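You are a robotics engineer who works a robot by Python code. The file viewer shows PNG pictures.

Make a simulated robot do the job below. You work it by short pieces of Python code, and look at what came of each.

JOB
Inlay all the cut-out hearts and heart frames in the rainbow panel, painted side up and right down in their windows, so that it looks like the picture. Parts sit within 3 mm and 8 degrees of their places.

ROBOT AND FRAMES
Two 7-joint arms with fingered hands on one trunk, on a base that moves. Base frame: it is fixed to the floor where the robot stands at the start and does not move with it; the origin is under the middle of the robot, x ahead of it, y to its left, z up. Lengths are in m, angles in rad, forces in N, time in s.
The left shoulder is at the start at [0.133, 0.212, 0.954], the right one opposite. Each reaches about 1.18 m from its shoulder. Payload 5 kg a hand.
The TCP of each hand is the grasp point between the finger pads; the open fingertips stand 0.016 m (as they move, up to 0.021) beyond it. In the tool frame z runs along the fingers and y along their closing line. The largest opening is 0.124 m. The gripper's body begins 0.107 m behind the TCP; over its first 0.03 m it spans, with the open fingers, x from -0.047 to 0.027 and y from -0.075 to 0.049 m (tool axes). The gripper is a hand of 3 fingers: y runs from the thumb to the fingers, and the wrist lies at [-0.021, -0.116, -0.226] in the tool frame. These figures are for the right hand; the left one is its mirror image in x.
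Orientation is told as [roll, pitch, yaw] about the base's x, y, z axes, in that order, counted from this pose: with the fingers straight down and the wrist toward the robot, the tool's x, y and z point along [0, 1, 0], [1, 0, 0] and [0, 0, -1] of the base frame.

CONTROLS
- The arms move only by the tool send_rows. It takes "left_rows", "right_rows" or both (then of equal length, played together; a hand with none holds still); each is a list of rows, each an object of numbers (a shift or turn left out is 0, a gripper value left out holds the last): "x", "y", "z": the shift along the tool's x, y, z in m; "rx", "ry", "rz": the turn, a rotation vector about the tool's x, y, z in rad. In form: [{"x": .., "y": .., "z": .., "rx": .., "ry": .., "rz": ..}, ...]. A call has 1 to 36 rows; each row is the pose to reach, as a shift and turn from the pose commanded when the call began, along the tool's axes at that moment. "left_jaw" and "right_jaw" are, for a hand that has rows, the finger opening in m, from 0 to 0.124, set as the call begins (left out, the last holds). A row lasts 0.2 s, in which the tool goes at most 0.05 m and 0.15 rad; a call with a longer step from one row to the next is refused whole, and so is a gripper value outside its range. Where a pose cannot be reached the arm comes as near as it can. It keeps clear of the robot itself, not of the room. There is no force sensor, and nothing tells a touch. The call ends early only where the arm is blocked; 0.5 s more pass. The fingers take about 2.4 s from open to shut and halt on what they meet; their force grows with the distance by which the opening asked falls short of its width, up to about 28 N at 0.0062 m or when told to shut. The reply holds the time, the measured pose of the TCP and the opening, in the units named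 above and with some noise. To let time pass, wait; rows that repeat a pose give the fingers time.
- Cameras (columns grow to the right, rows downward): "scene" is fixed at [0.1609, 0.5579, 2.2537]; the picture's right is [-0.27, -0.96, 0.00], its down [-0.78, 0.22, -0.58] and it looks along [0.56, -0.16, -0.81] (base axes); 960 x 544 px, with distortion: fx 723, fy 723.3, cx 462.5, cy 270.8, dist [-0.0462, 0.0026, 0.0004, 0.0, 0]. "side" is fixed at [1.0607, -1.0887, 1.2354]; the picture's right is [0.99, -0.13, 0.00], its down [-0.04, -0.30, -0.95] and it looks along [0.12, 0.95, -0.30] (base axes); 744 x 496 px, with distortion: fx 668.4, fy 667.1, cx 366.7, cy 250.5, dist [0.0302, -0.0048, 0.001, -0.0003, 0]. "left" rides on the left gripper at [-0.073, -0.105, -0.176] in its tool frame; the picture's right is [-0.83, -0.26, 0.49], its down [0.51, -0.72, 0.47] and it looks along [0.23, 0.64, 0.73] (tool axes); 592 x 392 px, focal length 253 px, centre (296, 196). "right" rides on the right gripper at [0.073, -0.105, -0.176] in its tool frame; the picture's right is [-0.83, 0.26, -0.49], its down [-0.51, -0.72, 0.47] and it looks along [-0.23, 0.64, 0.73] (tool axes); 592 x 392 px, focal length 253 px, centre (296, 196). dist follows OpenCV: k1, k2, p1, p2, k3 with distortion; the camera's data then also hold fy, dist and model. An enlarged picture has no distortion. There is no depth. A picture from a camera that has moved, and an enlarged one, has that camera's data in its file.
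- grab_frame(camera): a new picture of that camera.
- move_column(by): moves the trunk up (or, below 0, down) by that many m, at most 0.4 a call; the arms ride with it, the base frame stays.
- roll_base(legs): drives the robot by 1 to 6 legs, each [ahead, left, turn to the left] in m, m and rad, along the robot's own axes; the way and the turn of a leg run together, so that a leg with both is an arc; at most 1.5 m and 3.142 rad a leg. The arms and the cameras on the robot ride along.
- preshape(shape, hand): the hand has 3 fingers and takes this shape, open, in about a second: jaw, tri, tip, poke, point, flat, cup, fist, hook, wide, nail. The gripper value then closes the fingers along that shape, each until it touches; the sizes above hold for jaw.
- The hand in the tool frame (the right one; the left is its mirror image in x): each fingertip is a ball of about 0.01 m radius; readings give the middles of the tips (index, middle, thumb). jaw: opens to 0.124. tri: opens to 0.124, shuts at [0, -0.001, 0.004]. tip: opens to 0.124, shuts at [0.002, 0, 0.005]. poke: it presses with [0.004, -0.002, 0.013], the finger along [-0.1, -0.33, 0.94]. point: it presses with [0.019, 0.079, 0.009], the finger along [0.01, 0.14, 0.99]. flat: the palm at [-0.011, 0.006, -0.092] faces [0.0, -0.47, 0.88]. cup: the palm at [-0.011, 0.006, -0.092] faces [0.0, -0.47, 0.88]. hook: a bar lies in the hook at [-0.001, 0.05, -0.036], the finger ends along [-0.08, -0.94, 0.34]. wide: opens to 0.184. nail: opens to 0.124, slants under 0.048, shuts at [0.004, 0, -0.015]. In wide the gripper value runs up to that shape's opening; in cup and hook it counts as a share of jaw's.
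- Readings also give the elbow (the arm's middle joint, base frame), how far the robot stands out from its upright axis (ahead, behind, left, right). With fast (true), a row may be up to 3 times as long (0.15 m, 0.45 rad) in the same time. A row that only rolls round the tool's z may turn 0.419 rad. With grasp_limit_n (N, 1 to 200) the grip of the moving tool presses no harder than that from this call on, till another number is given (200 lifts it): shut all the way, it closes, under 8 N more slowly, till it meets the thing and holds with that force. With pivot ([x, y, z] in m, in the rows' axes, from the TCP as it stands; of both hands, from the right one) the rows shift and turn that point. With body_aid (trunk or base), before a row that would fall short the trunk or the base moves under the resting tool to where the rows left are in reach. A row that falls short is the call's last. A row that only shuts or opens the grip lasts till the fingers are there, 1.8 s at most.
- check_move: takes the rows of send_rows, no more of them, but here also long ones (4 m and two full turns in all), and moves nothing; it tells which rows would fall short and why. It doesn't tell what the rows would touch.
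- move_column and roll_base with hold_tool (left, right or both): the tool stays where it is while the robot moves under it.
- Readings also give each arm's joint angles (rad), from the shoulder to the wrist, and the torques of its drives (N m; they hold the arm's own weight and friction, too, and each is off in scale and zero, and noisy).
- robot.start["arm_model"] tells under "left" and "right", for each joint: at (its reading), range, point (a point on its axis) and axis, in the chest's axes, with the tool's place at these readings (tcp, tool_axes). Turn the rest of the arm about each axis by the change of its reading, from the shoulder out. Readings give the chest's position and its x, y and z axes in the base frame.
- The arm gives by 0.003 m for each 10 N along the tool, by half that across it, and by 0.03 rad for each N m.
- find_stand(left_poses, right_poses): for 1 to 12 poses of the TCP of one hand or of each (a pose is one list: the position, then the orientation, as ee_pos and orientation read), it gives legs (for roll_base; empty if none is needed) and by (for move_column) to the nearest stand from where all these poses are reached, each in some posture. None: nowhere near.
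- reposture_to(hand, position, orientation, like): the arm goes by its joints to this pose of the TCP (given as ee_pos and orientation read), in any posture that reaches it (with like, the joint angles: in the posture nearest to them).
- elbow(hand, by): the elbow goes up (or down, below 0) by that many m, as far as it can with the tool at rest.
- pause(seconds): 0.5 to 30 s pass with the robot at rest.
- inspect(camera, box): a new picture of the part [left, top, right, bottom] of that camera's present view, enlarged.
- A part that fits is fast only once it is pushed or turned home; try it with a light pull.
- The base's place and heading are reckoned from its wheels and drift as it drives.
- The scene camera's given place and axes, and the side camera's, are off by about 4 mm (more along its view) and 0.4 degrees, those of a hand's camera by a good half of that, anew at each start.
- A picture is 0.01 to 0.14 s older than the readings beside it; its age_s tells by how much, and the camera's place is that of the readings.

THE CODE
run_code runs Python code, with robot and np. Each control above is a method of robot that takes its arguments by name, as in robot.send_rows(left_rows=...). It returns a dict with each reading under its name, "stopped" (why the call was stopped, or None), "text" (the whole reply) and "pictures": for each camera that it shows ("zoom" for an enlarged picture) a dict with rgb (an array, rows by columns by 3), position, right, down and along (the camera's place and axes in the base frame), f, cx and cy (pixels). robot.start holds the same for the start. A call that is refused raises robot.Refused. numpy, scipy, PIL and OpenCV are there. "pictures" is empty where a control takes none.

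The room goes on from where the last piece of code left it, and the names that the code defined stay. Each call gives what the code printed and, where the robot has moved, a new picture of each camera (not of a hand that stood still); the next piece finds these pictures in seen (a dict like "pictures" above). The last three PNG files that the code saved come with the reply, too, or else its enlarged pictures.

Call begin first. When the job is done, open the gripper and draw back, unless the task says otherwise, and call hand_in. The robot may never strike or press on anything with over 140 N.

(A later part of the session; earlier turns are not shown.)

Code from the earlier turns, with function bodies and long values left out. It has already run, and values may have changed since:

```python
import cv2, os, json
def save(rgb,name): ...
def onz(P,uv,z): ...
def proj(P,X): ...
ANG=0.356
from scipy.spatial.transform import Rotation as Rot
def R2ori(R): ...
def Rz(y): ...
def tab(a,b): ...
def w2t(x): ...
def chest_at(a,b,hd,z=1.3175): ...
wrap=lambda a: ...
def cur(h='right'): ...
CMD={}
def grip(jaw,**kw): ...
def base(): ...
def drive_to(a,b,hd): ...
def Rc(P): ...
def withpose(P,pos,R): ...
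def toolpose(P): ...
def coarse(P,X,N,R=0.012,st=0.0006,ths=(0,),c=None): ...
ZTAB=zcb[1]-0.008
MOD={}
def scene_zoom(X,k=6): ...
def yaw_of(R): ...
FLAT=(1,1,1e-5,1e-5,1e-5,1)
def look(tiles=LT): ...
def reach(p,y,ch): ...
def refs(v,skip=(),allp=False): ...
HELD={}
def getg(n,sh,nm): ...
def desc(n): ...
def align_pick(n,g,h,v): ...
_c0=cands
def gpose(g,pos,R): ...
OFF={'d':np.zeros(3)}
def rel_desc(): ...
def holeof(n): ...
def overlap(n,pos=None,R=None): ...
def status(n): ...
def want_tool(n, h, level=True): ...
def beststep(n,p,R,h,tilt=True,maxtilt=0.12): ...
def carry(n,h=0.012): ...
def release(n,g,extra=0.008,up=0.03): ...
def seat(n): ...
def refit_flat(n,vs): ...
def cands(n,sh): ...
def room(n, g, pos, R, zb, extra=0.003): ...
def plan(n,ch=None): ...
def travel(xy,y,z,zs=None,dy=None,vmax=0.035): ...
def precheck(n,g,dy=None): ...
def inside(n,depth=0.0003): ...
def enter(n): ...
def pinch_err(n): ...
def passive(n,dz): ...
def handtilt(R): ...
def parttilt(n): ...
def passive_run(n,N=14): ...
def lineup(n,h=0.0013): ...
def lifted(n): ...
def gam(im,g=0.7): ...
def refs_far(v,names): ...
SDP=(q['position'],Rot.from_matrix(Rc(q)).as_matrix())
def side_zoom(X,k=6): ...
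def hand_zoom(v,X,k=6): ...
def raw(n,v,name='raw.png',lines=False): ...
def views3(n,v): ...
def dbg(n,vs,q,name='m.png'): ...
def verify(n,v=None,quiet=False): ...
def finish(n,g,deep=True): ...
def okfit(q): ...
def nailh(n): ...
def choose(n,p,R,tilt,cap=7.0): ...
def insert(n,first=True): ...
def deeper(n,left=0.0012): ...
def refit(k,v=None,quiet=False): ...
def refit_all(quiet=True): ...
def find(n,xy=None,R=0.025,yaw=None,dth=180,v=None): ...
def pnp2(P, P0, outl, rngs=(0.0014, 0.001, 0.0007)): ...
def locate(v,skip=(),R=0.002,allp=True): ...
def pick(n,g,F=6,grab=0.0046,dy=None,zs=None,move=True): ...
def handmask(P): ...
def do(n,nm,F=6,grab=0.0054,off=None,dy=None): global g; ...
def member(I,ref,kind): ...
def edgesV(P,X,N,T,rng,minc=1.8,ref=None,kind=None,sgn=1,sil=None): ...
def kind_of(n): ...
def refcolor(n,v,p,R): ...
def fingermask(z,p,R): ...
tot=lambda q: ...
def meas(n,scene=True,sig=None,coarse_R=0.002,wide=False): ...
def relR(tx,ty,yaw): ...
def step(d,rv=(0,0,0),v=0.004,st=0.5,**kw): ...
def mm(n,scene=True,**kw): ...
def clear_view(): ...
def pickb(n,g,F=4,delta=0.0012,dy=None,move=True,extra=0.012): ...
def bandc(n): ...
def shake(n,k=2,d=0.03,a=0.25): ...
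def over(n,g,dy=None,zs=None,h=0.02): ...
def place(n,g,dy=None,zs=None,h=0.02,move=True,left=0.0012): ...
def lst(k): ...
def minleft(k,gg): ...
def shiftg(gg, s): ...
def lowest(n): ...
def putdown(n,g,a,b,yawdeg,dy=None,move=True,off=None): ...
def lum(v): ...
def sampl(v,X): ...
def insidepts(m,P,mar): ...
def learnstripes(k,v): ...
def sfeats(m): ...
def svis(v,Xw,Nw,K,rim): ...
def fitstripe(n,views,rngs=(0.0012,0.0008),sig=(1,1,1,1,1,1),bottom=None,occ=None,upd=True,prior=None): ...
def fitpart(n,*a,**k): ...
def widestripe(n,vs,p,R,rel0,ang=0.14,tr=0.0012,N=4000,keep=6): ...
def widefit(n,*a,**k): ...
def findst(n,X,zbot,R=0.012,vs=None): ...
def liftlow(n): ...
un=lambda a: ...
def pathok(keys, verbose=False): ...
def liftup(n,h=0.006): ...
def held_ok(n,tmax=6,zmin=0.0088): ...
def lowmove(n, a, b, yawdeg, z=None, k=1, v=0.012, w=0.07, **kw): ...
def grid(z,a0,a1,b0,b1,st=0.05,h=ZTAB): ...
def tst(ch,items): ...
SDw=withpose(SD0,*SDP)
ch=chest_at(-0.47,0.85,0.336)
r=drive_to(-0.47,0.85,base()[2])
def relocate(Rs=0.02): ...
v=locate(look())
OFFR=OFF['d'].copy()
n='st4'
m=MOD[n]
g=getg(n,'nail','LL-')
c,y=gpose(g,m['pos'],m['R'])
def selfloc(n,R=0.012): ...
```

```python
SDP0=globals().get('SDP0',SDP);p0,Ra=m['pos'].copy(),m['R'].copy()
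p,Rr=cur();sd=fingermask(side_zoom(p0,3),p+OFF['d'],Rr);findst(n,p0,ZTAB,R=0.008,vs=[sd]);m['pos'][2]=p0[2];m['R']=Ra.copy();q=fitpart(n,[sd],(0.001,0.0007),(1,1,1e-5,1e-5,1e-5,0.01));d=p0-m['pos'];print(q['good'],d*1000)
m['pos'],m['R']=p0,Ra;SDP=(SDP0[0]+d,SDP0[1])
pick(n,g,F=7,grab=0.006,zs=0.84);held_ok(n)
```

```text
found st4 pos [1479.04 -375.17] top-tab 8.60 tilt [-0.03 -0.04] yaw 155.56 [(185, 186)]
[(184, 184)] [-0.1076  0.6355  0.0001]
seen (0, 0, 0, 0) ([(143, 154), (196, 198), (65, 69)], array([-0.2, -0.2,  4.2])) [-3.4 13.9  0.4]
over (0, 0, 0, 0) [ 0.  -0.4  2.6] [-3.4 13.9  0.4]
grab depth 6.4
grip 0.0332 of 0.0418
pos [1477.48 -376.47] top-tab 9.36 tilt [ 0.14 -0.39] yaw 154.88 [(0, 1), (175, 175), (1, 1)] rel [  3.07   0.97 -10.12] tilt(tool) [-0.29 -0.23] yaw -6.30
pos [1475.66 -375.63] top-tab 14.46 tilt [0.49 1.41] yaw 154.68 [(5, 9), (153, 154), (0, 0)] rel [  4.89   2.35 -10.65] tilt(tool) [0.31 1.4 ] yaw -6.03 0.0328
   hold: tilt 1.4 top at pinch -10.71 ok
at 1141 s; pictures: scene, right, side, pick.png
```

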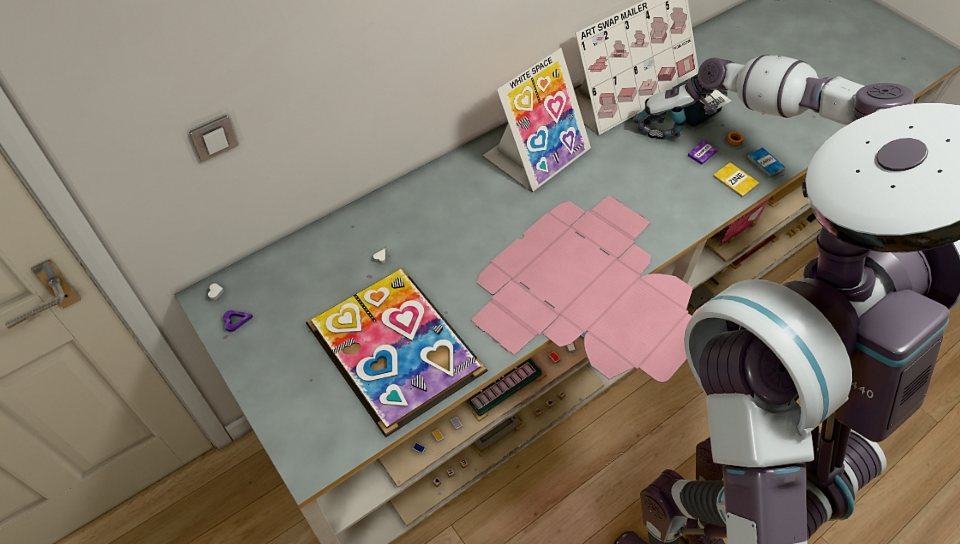

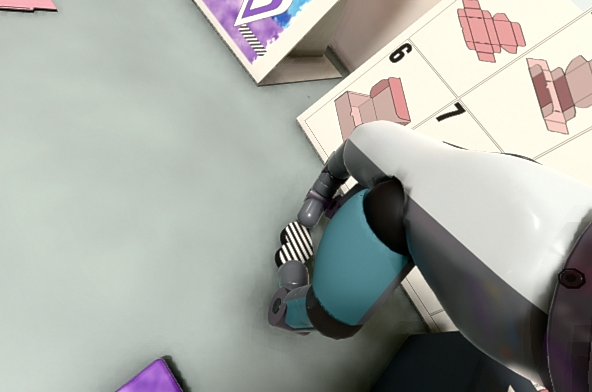

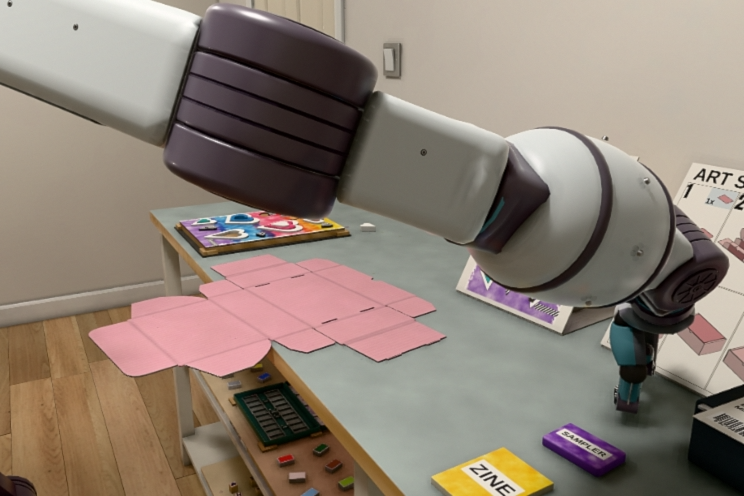

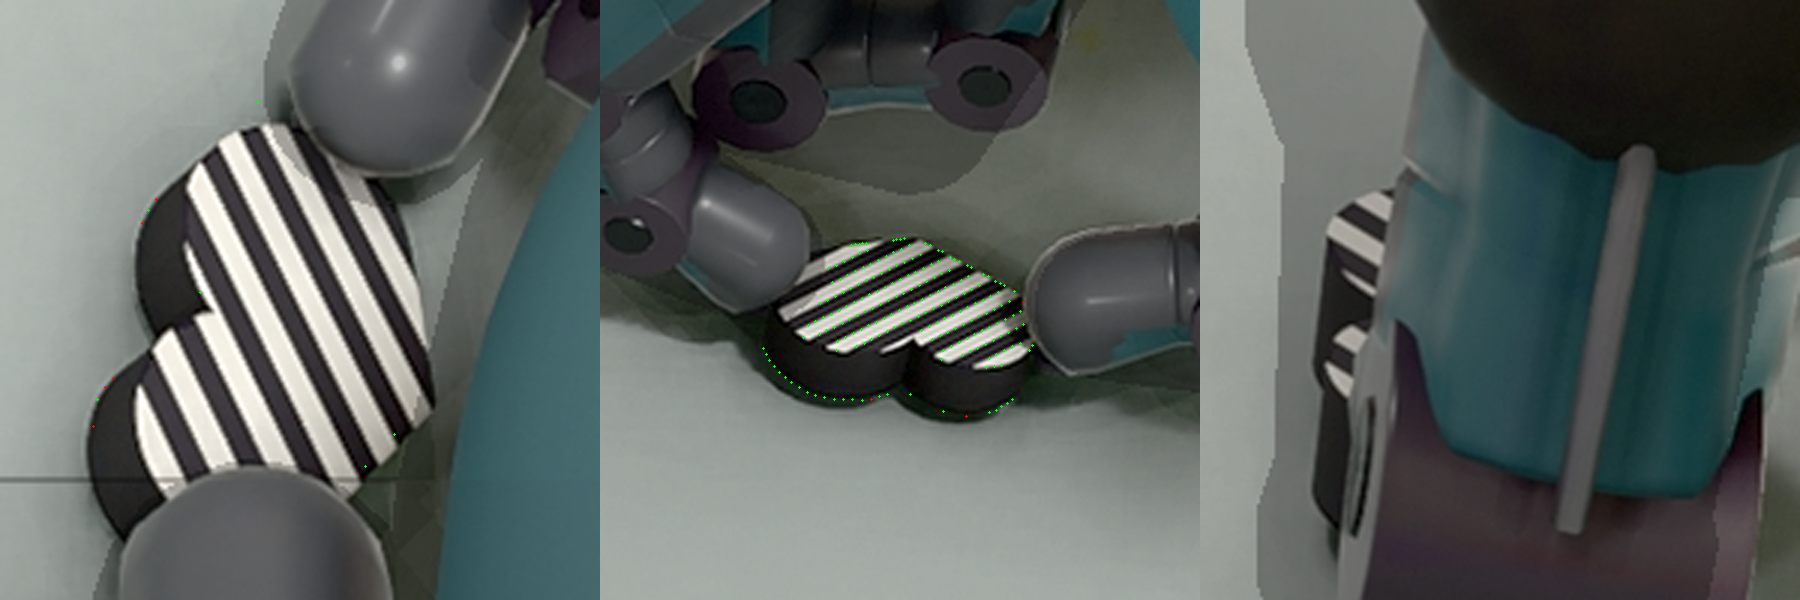

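```python
SDP=SDP0
_meas0=globals().get('_meas0',meas);HO={'on':False}
def hmeas(n,**kw):
    v=look();v=withpose(v,v['position']+np.r_[OFF['d'][:2],0.0004],Rc(v));v['fit']=(0,0,0,0);p,R=toolpose(v);m=MOD[n]
    if 'rel' in HELD: m['pos']=p+R@HELD['rel'][0];m['R']=R@HELD['rel'][1]
    rel0=(R.T@(m['pos']-p),R.T@m['R']);q=fitpart(n,[v],(0.0014,0.001,0.0007),(0.003,0.003,0.001,0.08,0.08,0.08),upd=False)
    if kw.get('wide') or q is None or tot(q)<0.85*q['good'][0][1] or tot(q)<0.8*HELD.get('htot',1e9):
        q2=widefit(n,[v],p,R,rel0,keep=4)
        if tot(q2)>1.1*tot(q): q=q2
    m['pos'],m['R']=q['pos'],q['R'];HELD['htot']=tot(q);HELD['rel']=(R.T@(m['pos']-p),R.T@m['R']);return [v],q,p,R
def meas(n,**kw): return hmeas(n,**kw) if HO['on'] else _meas0(n,**kw)
HO['on']=True
vs,q,p,R=meas(n,wide=True);print(q['good'],q['sd'],rel_desc());held_ok(n)
step([0,0,0.002],v=0.002)
ok=lowmove(n,0.30,1.22,38,zmin=0.008) and lowmove(n,0.30,1.05,38,zmin=0.008)
```

```text
[(136, 136)] [ 0.2885  0.1666  0.4446 11.6073  5.3606  8.0591] rel [ 4.56  0.5  -9.02] tilt(tool) [0.7  1.41] yaw -5.86
   hold: tilt 1.6 top at pinch -9.04 ok
[0.3003 1.2208] bottom 3.5 [(131, 136)] 0 rel [ 4.58  0.49 -9.03] tilt(tool) [0.65 1.42] yaw -5.89 0.0328
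   hold: tilt 1.6 top at pinch -9.05 ok
[0.3008 1.0494] bottom 4.4 [(132, 136)] 0 rel [ 4.54  0.56 -8.89] tilt(tool) [0.73 1.41] yaw -5.90 0.0328
   hold: tilt 1.6 top at pinch -8.91 ok
at 1152 s; pictures: scene, right, side, m.png
```

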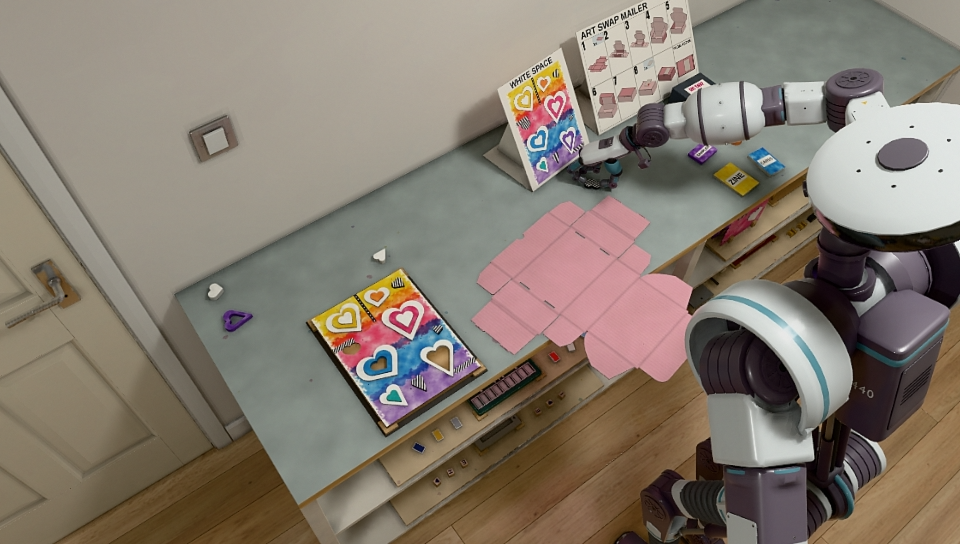

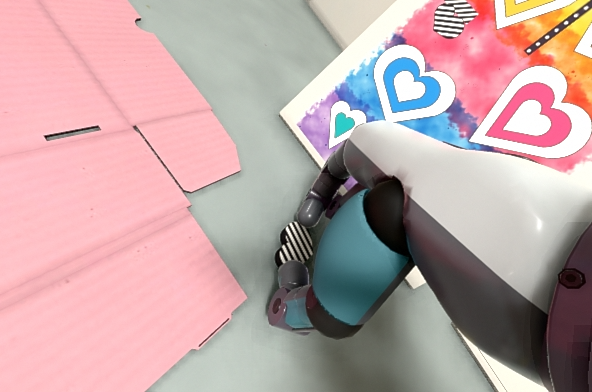

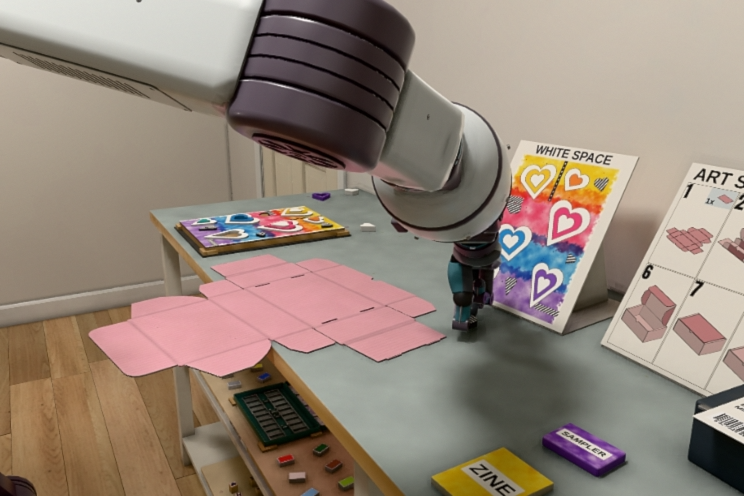

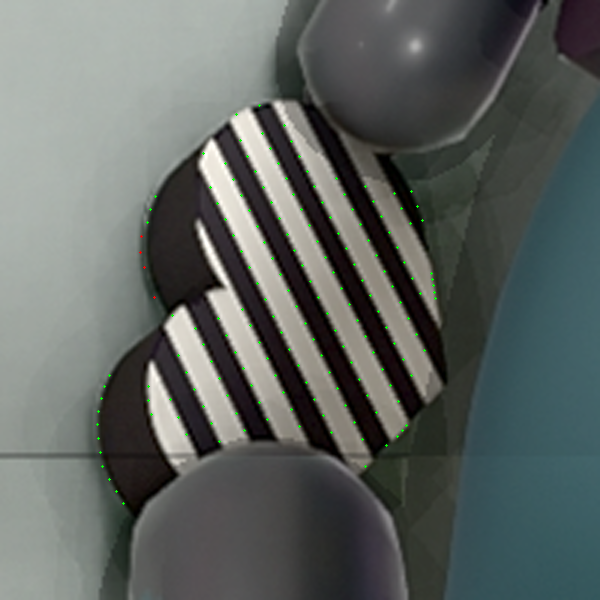

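```python
step([0,0,0.005],v=0.002);OFF['d']=np.r_[OFFR[:2],0.0004]
ok=lowmove(n,0.295,0.85,38,zmin=0.008) and lowmove(n,0.31,0.68,30,zmin=0.008) and lowmove(n,0.29,0.58,-25,zmin=0.008)
HO['on']=False
if ok: putdown(n,g,0,0,0,move=False)
```

```text
[0.2949 0.8488] bottom 8.5 [(135, 135)] 0 rel [ 4.45  0.71 -8.62] tilt(tool) [0.86 1.31] yaw -5.91 0.0328
   hold: tilt 1.6 top at pinch -8.64 ok
[0.3107 0.6803] bottom 7.1 [(132, 132)] 0 rel [ 4.33  1.3  -8.32] tilt(tool) [0.86 1.96] yaw -5.84 0.0325
   hold: tilt 2.1 top at pinch -8.37 ok
[0.2898 0.58  ] bottom 7.4 [(133, 133)] 0 rel [ 4.32  1.4  -8.16] tilt(tool) [0.86 2.06] yaw -5.83 0.0325
   hold: tilt 2.2 top at pinch -8.21 ok
pos [1165.82  309.62] top-tab 18.94 tilt [2.12 0.09] yaw 91.52 [(133, 133), (5, 6), (83, 83)] (0.14, 244, 295, 305) bottom 8.3..9.8 rel [ 4.65  0.81 -9.08] tilt(tool) [0.25 2.3 ] yaw -5.93
down pos [1165.59  309.55] top-tab 9.89 tilt [ 0. -0.] yaw 91.69 [(159, 159), (33, 33), (84, 87)]
at 1176 s; pictures: scene, right, side, m.png
```

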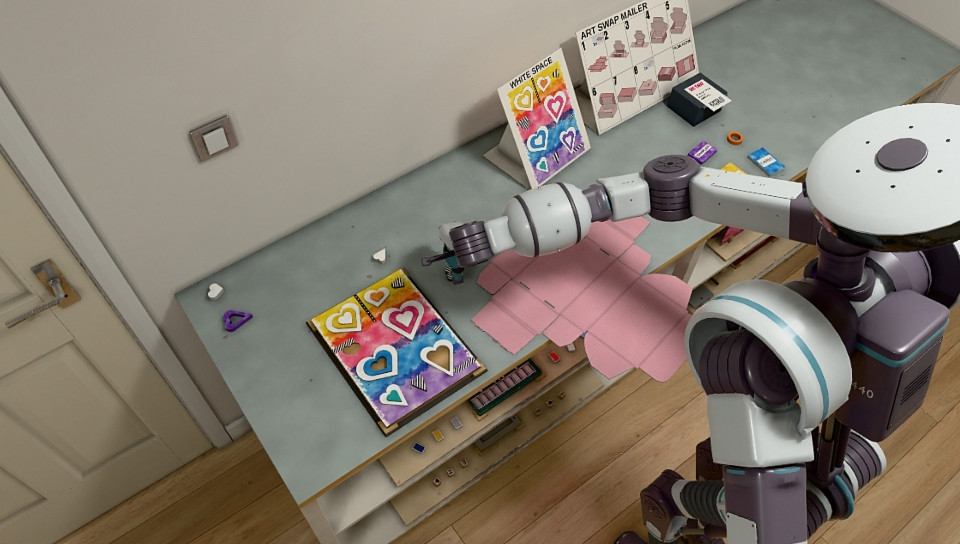

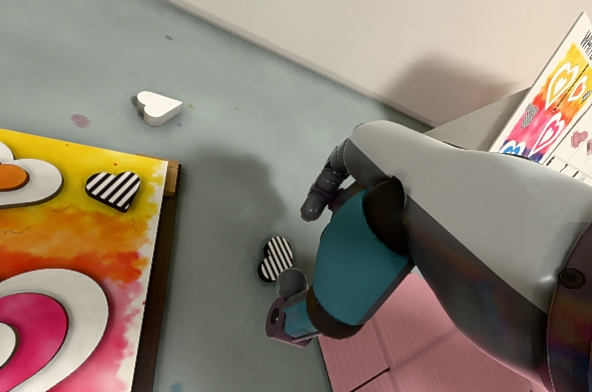

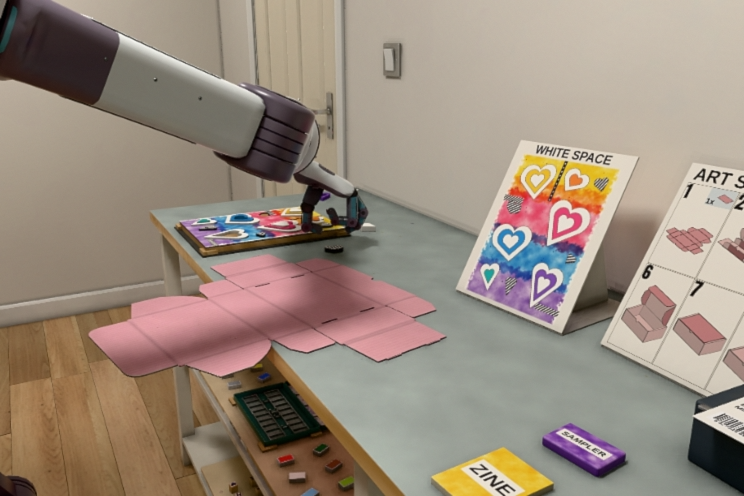

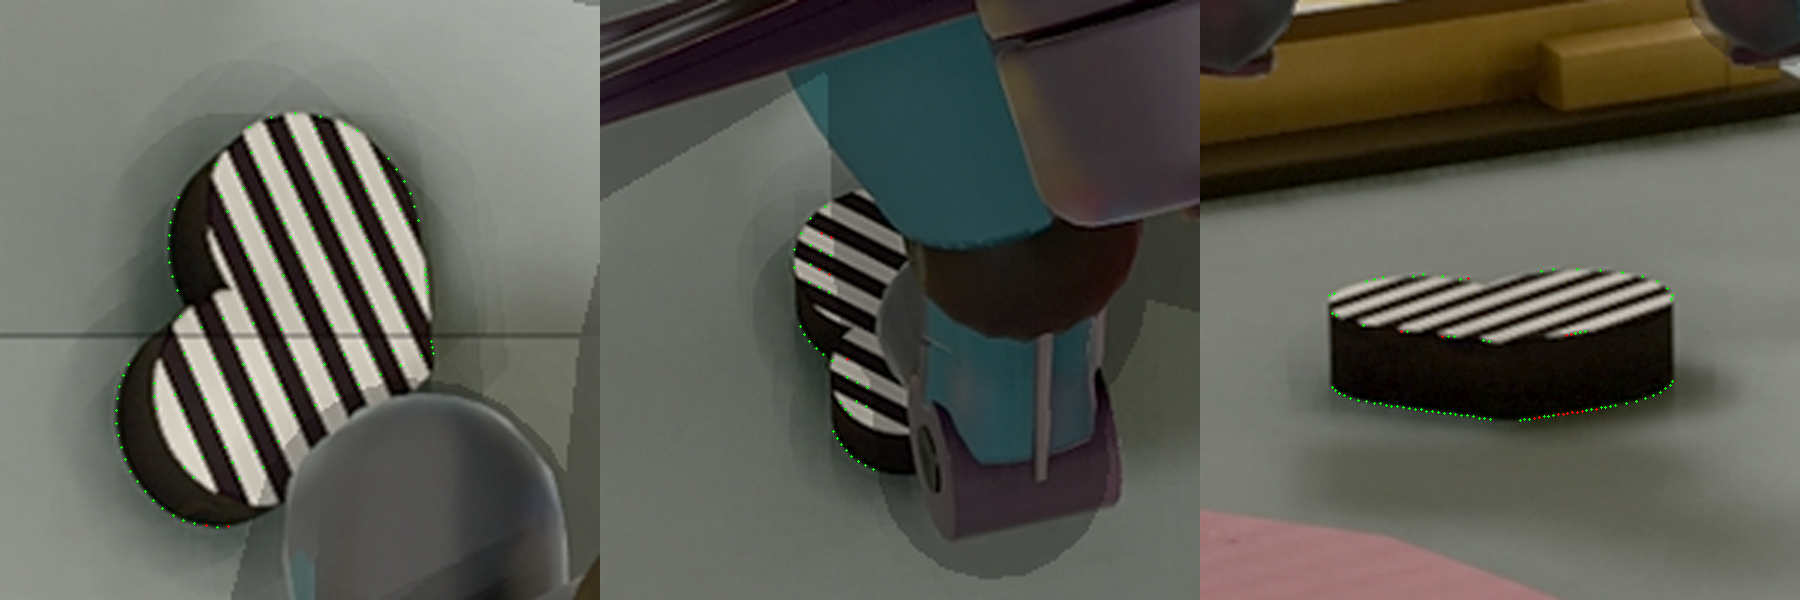

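```python
print([w2t(onz(SDw,np.array([u],float),0.0)[0][:2]).round(2) for u in [(5,325),(80,316),(150,308)]])
travel(tab(0.15,0.85),ANG+np.radians(30),0.90,zs=0.90)
r=drive_to(-0.47,0.17,base()[2]);print(r['stopped'],base(),w2t(base()[:2]))
```

```text
[array([-0.45, -1.45]), array([-0.14, -1.4 ]), array([ 0.17, -1.34])]
None [0.3119 0.4269 0.348 ] [-0.4713  0.172 ]
at 1188 s; pictures: scene, right, left, side
```

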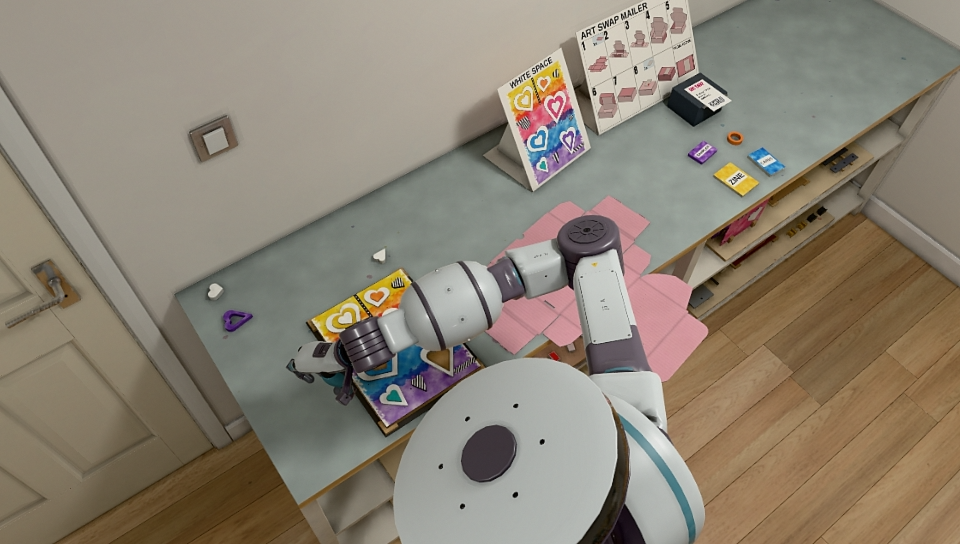

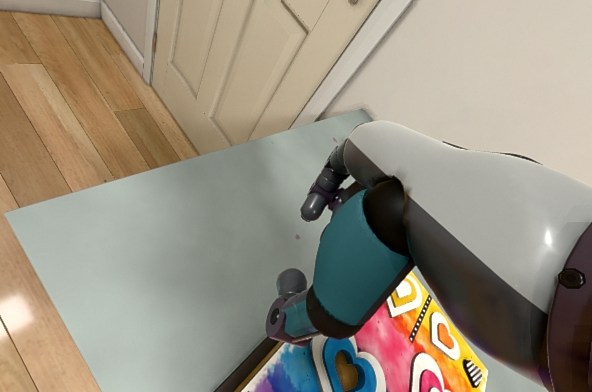

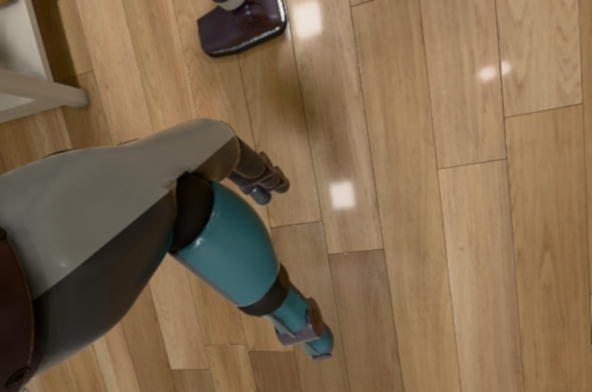

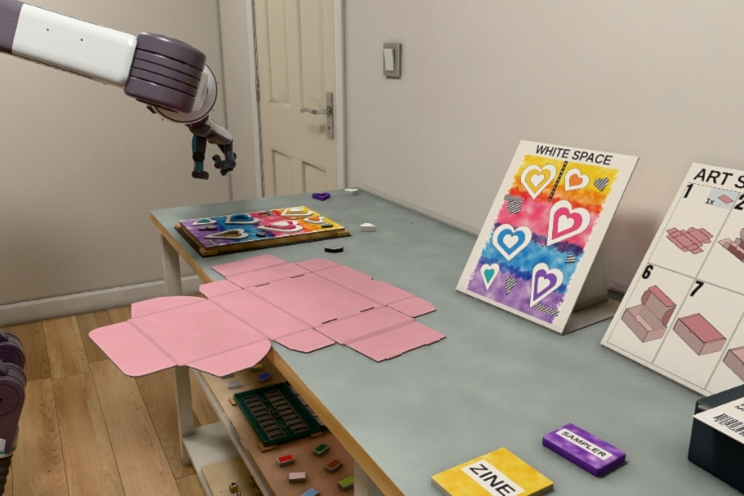

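```python
r=drive_to(-0.35,0.17,base()[2]);print(r['stopped'],base(),w2t(base()[:2]))
CMD['R']=Rz(R2ori(CMD['R'])[2]);OFF['d']=np.array([0,0.002,0.0004]);grip(0.039)
travel(tab(0.24,0.17),ANG+np.radians(-20),0.86,zs=0.89);v=relocate(0.025);v=locate(look());print(v['fit'],OFF['d']*1000);OFFL=OFF['d'].copy()
p,R=toolpose(v);z=side_zoom(p+R@[0,0.0,-0.06],4);im=gam(z['rgb']).copy()
for yy in np.arange(-0.08,0.101,0.01):
    for zz in np.arange(-0.14,0.01,0.01):
        u=proj(z,p+R@np.array([0,yy,zz]))[0].astype(int);cv2.circle(im,tuple(int(t) for t in u),1,(255,0,0) if abs(yy-0.07)>1e-6 and abs(yy)>1e-6 else (0,255,0),-1)
X=MOD['wh1']['pos'];s=scene_zoom(X,6);im2=gam(s['rgb']).copy()
for a in np.arange(0.56,0.661,0.01):
    for b in np.arange(0,0.21,0.02):
        u=proj(s,np.r_[tab(a,b),ZTAB])[0].astype(int);cv2.circle(im2,tuple(int(t) for t in u),1,(0,255,0) if abs(a-0.6)<1e-6 else (255,0,0),-1)
save(cv2.resize(im,None,fx=1.6,fy=1.6,interpolation=cv2.INTER_CUBIC),'a.png');save(cv2.resize(im2,None,fx=1.4,fy=1.4,interpolation=cv2.INTER_CUBIC),'b.png')
```

```text
None [0.4246 0.4692 0.347 ] [-0.3509  0.1717]
relocated (0.13, 380, 389, 398) [-3.1  3.3  0. ] rot err deg [ 0.06 -0.01  0.03]
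(0.13, 383, 389, 400) [-3.055   3.3266  0.0037]
at 1196 s; pictures: scene, right, left, side, a.png, b.png
```

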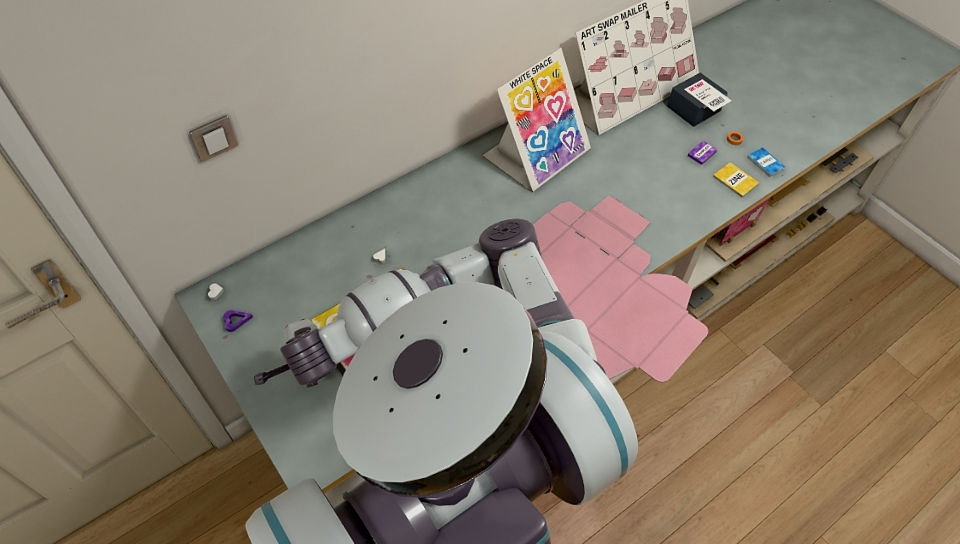

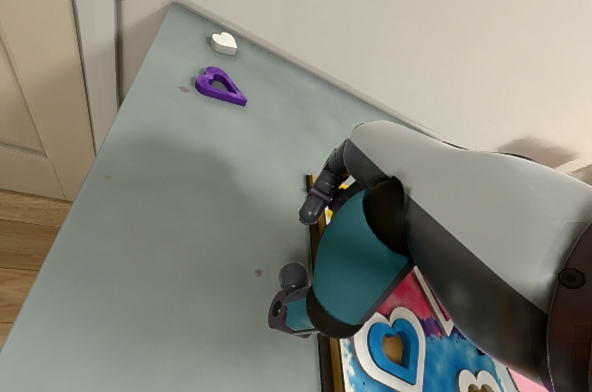

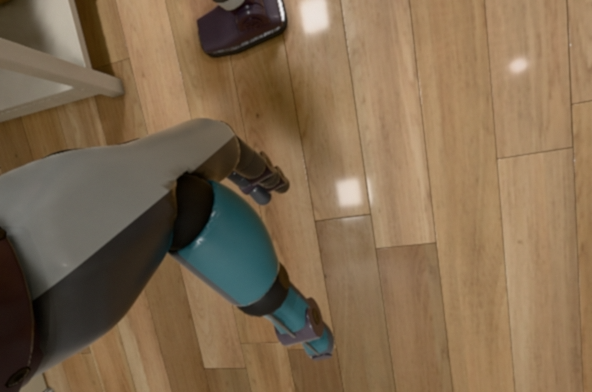

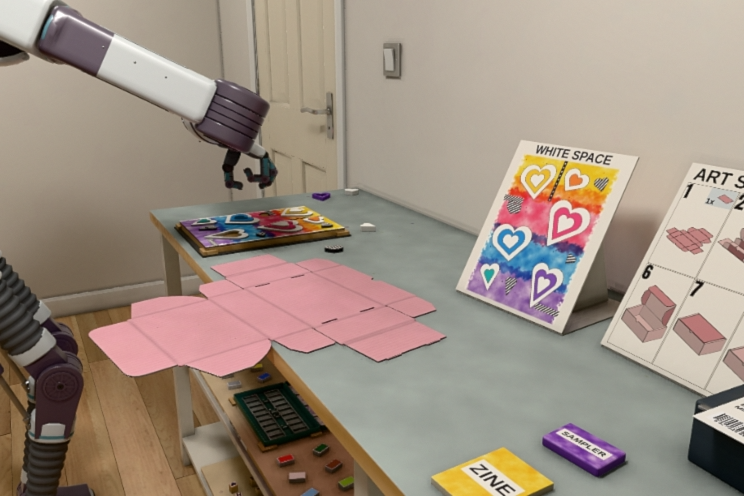

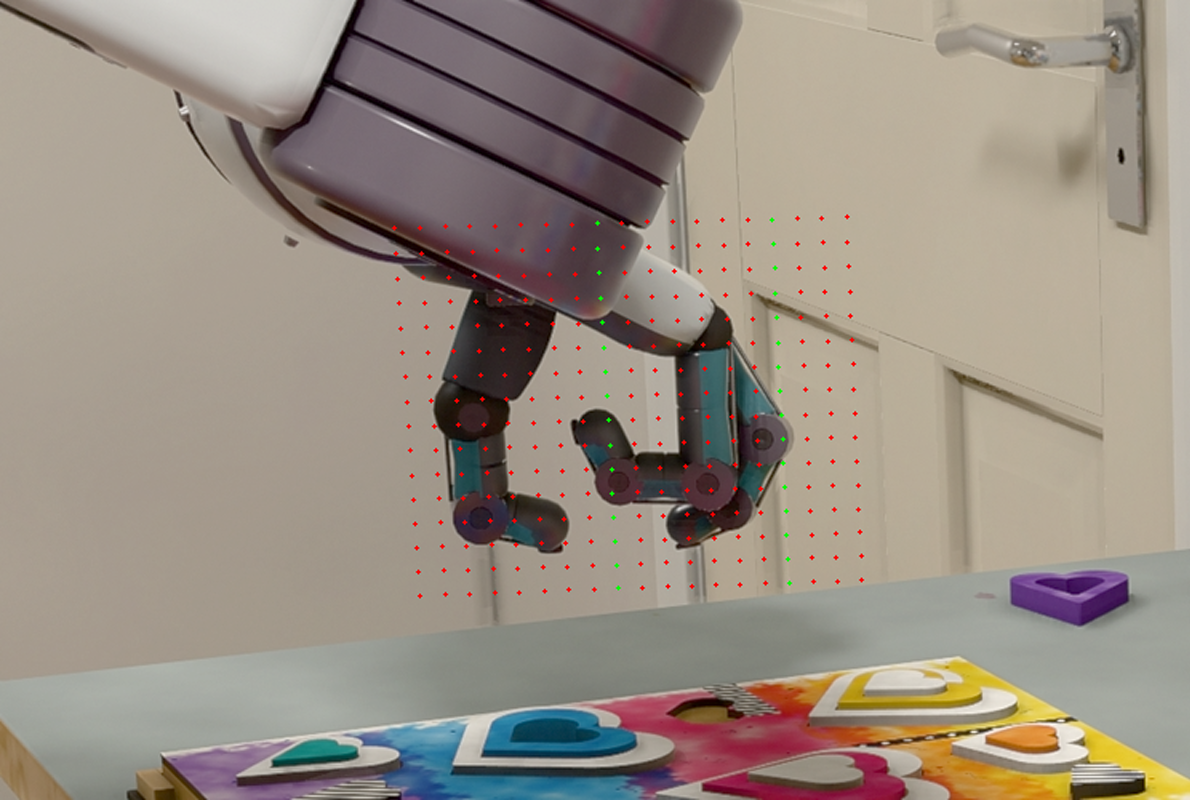

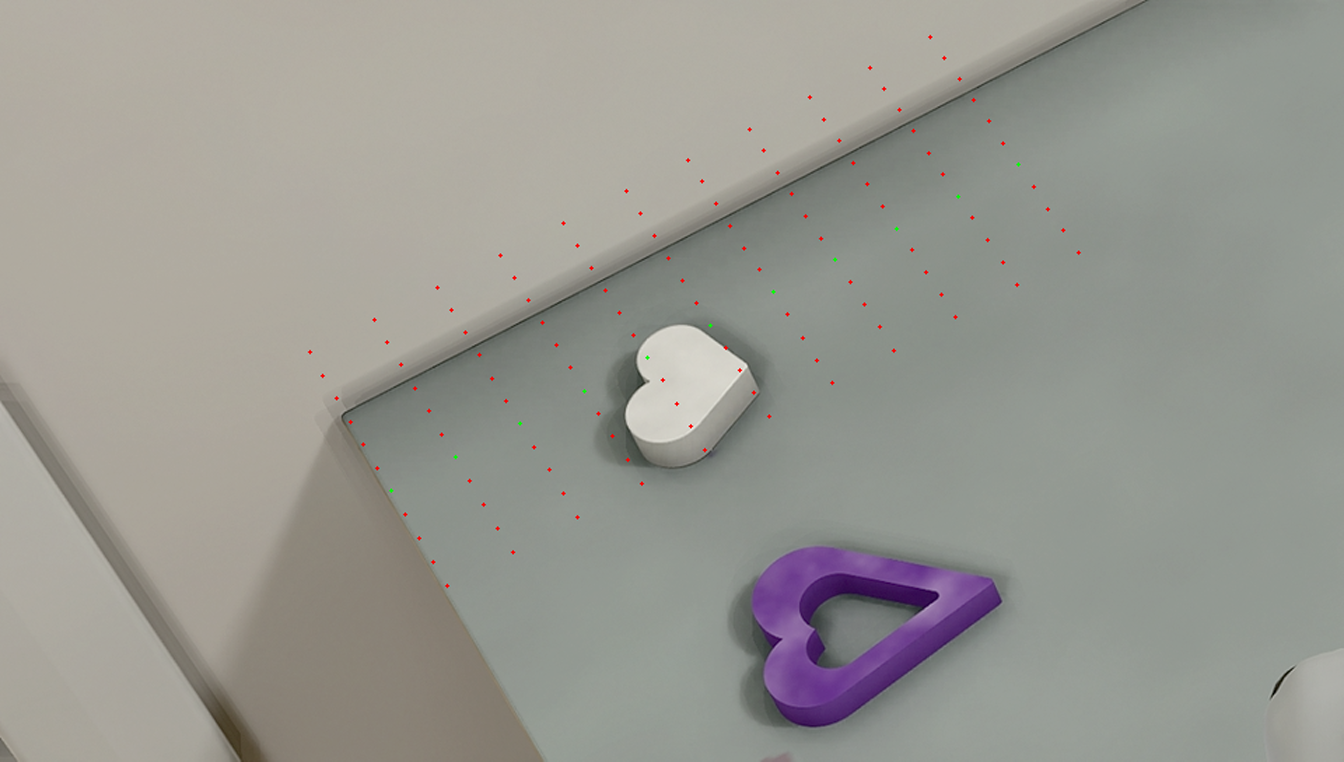

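```python
n='purple';g=getg(n,'nail','BL1f');m=MOD[n];c,y=gpose(g,m['pos'],m['R']);a,b=w2t(c)
if pathok([(a,b,0.86,33),(a,b,0.80,33),(a,b,0.81,33),(0.2,0.12,0.81,33),(0.2,0.12,0.81,-20)],True):
    pick(n,g,F=7,grab=0.0057,zs=0.86);held_ok(n)
```

```text
seen (0.12, 90, 97, 110) ([(115, 121), (151, 152), (237, 242)], array([ 0. ,  0. , -1.2])) [-5.1  2.6  0.3]
over (0.12, 88, 97, 108) [-0.1 -0.4  4.2] [-4.6  3.2 -0.2]
grab depth 5.8
grip 0.01 of 0.0144
pos [1169.89  835.13] top-tab 10.70 tilt [0.27 0.36] yaw 95.09 [(79, 92), (47, 82), (71, 77)] rel [  6.65 -24.33 -12.19] tilt(tool) [-0.16  0.36] yaw 48.34
pos [1170.19  835.64] top-tab 15.93 tilt [-0.64 -0.6 ] yaw 95.42 [(83, 90), (46, 88), (77, 83)] rel [  6.31 -24.05 -10.73] tilt(tool) [-0.04 -1.  ] yaw 48.03 0.0096
   hold: tilt 1.0 top at pinch -11.14 ok
at 1209 s; pictures: scene, right, side, pick.png
```

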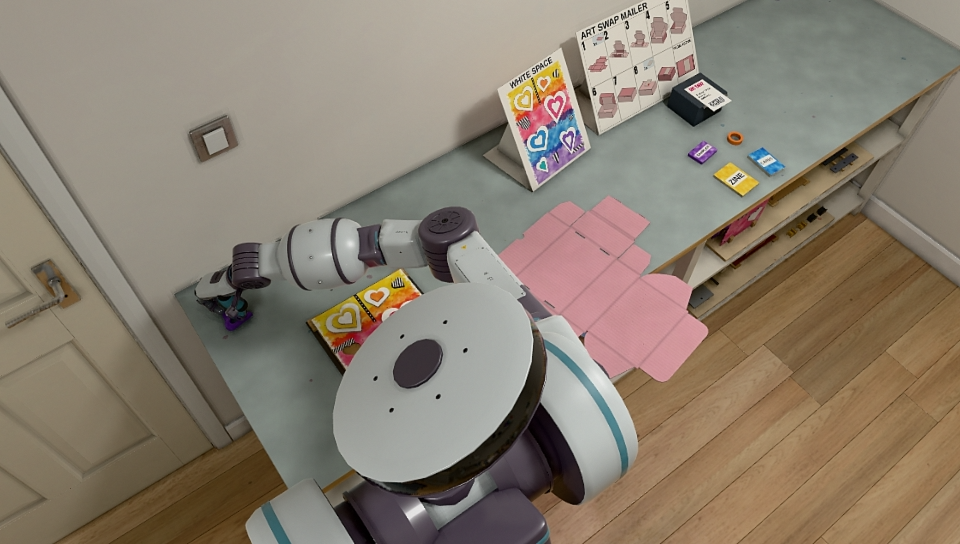

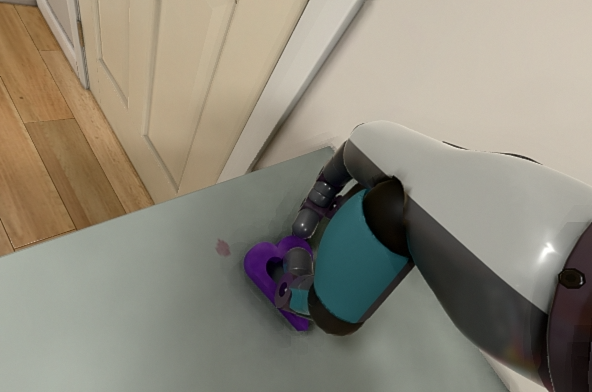

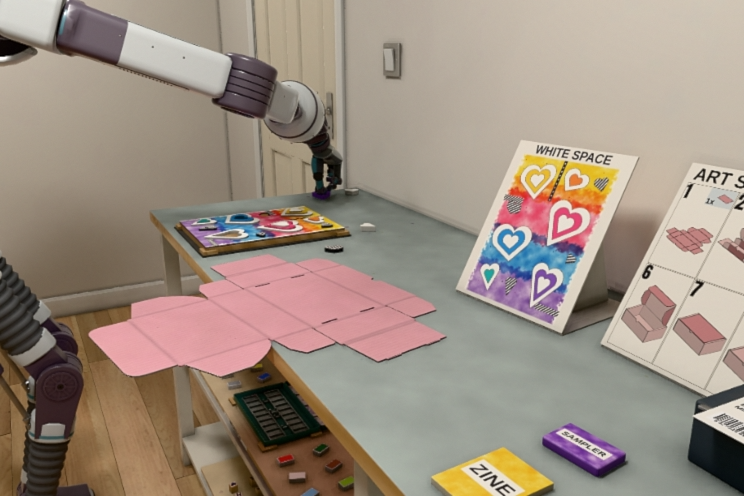

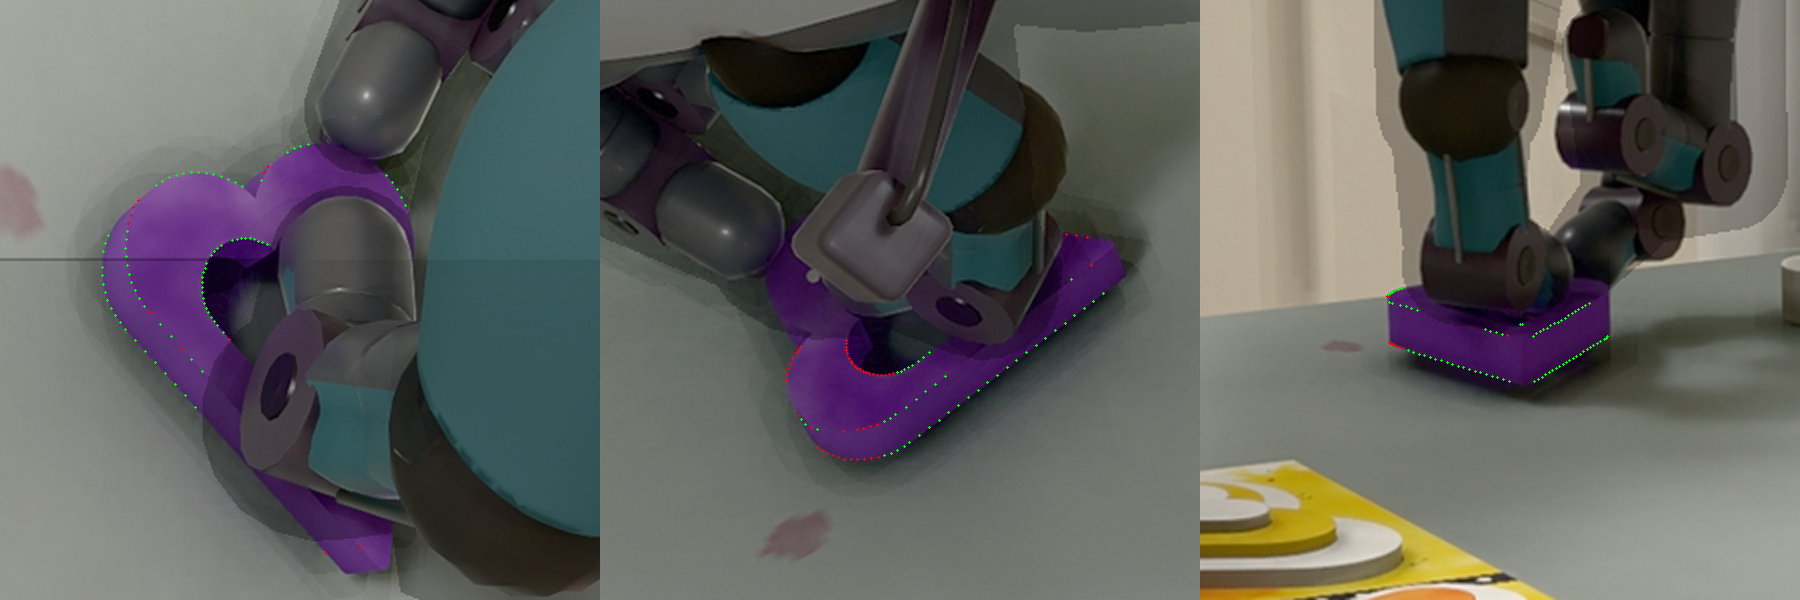

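```python
ok=lowmove(n,0.33,0.11,20,zmin=0.008) and lowmove(n,0.2,0.115,-15,zmin=0.008)
if ok: putdown(n,g,0,0,0,move=False)
```

```text
LOST
at 1214 s; pictures: scene, right, side
```

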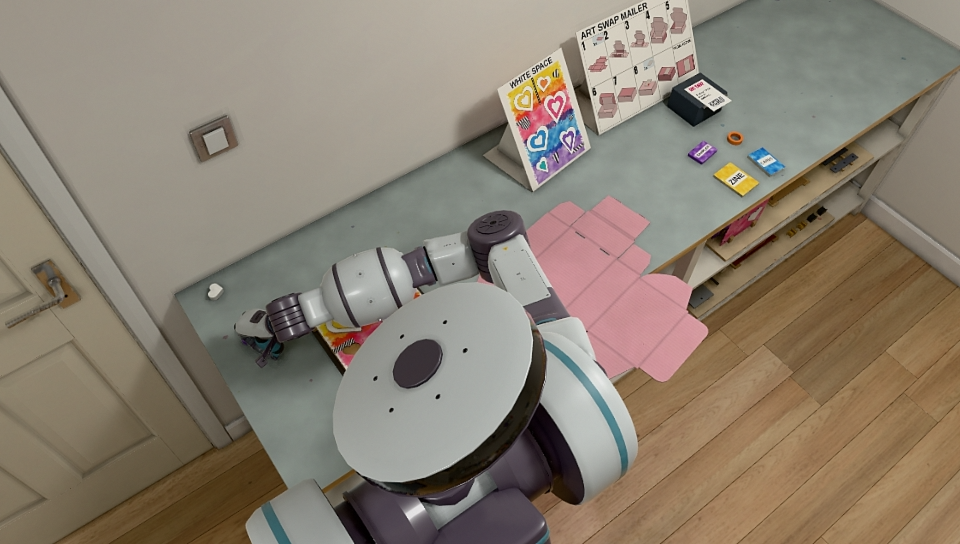

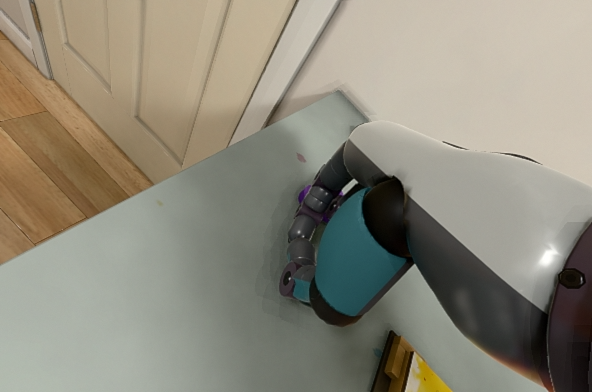

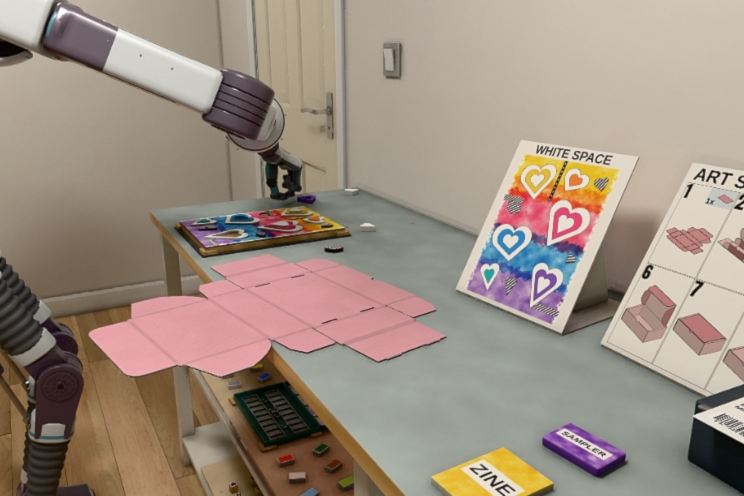

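```python
HELD.clear();step([0,0,0.04],v=0.01);grip(0.025);travel(tab(0.25,0.15),ANG+np.radians(0),0.86,zs=0.86)
vs,q=find(n,tab(0.42,0.10),R=0.03,dth=60);dbg(n,vs,q);print(w2t(MOD[n]['pos'][:2]))
for gg in cands(n,'nail'):
    c0,y0=gpose(gg,MOD[n]['pos'],MOD[n]['R']);print(gg['name'],round(np.degrees(wrap(y0-ANG))),end='; ')
print([(gg['name'],round(gg['width']*1000,1),round(gg['com']*1000,1)) for gg in _c0(n,'tip')])
```

```text
found purple pos [1127.7   805.45] top-tab 10.99 tilt [-0.  0.] yaw 108.90 [(233, 233), (241, 244)]
[0.4253 0.1015]
B1f -33; B1t 147; B2f -155; B2t 25; BL1f 48; BL1t -132; BL2f 124; BL2t -56; [('LL+', np.float64(53.1), np.float64(10.4)), ('LL-', np.float64(53.1), np.float64(-10.4)), ('S1f', np.float64(50.6), np.float64(-3.1)), ('S1t', np.float64(50.6), np.float64(3.1)), ('S2f', np.float64(49.2), np.float64(3.3)), ('S2t', np.float64(49.2), np.float64(-3.3))]
at 1220 s; pictures: scene, right, side, m.png
```

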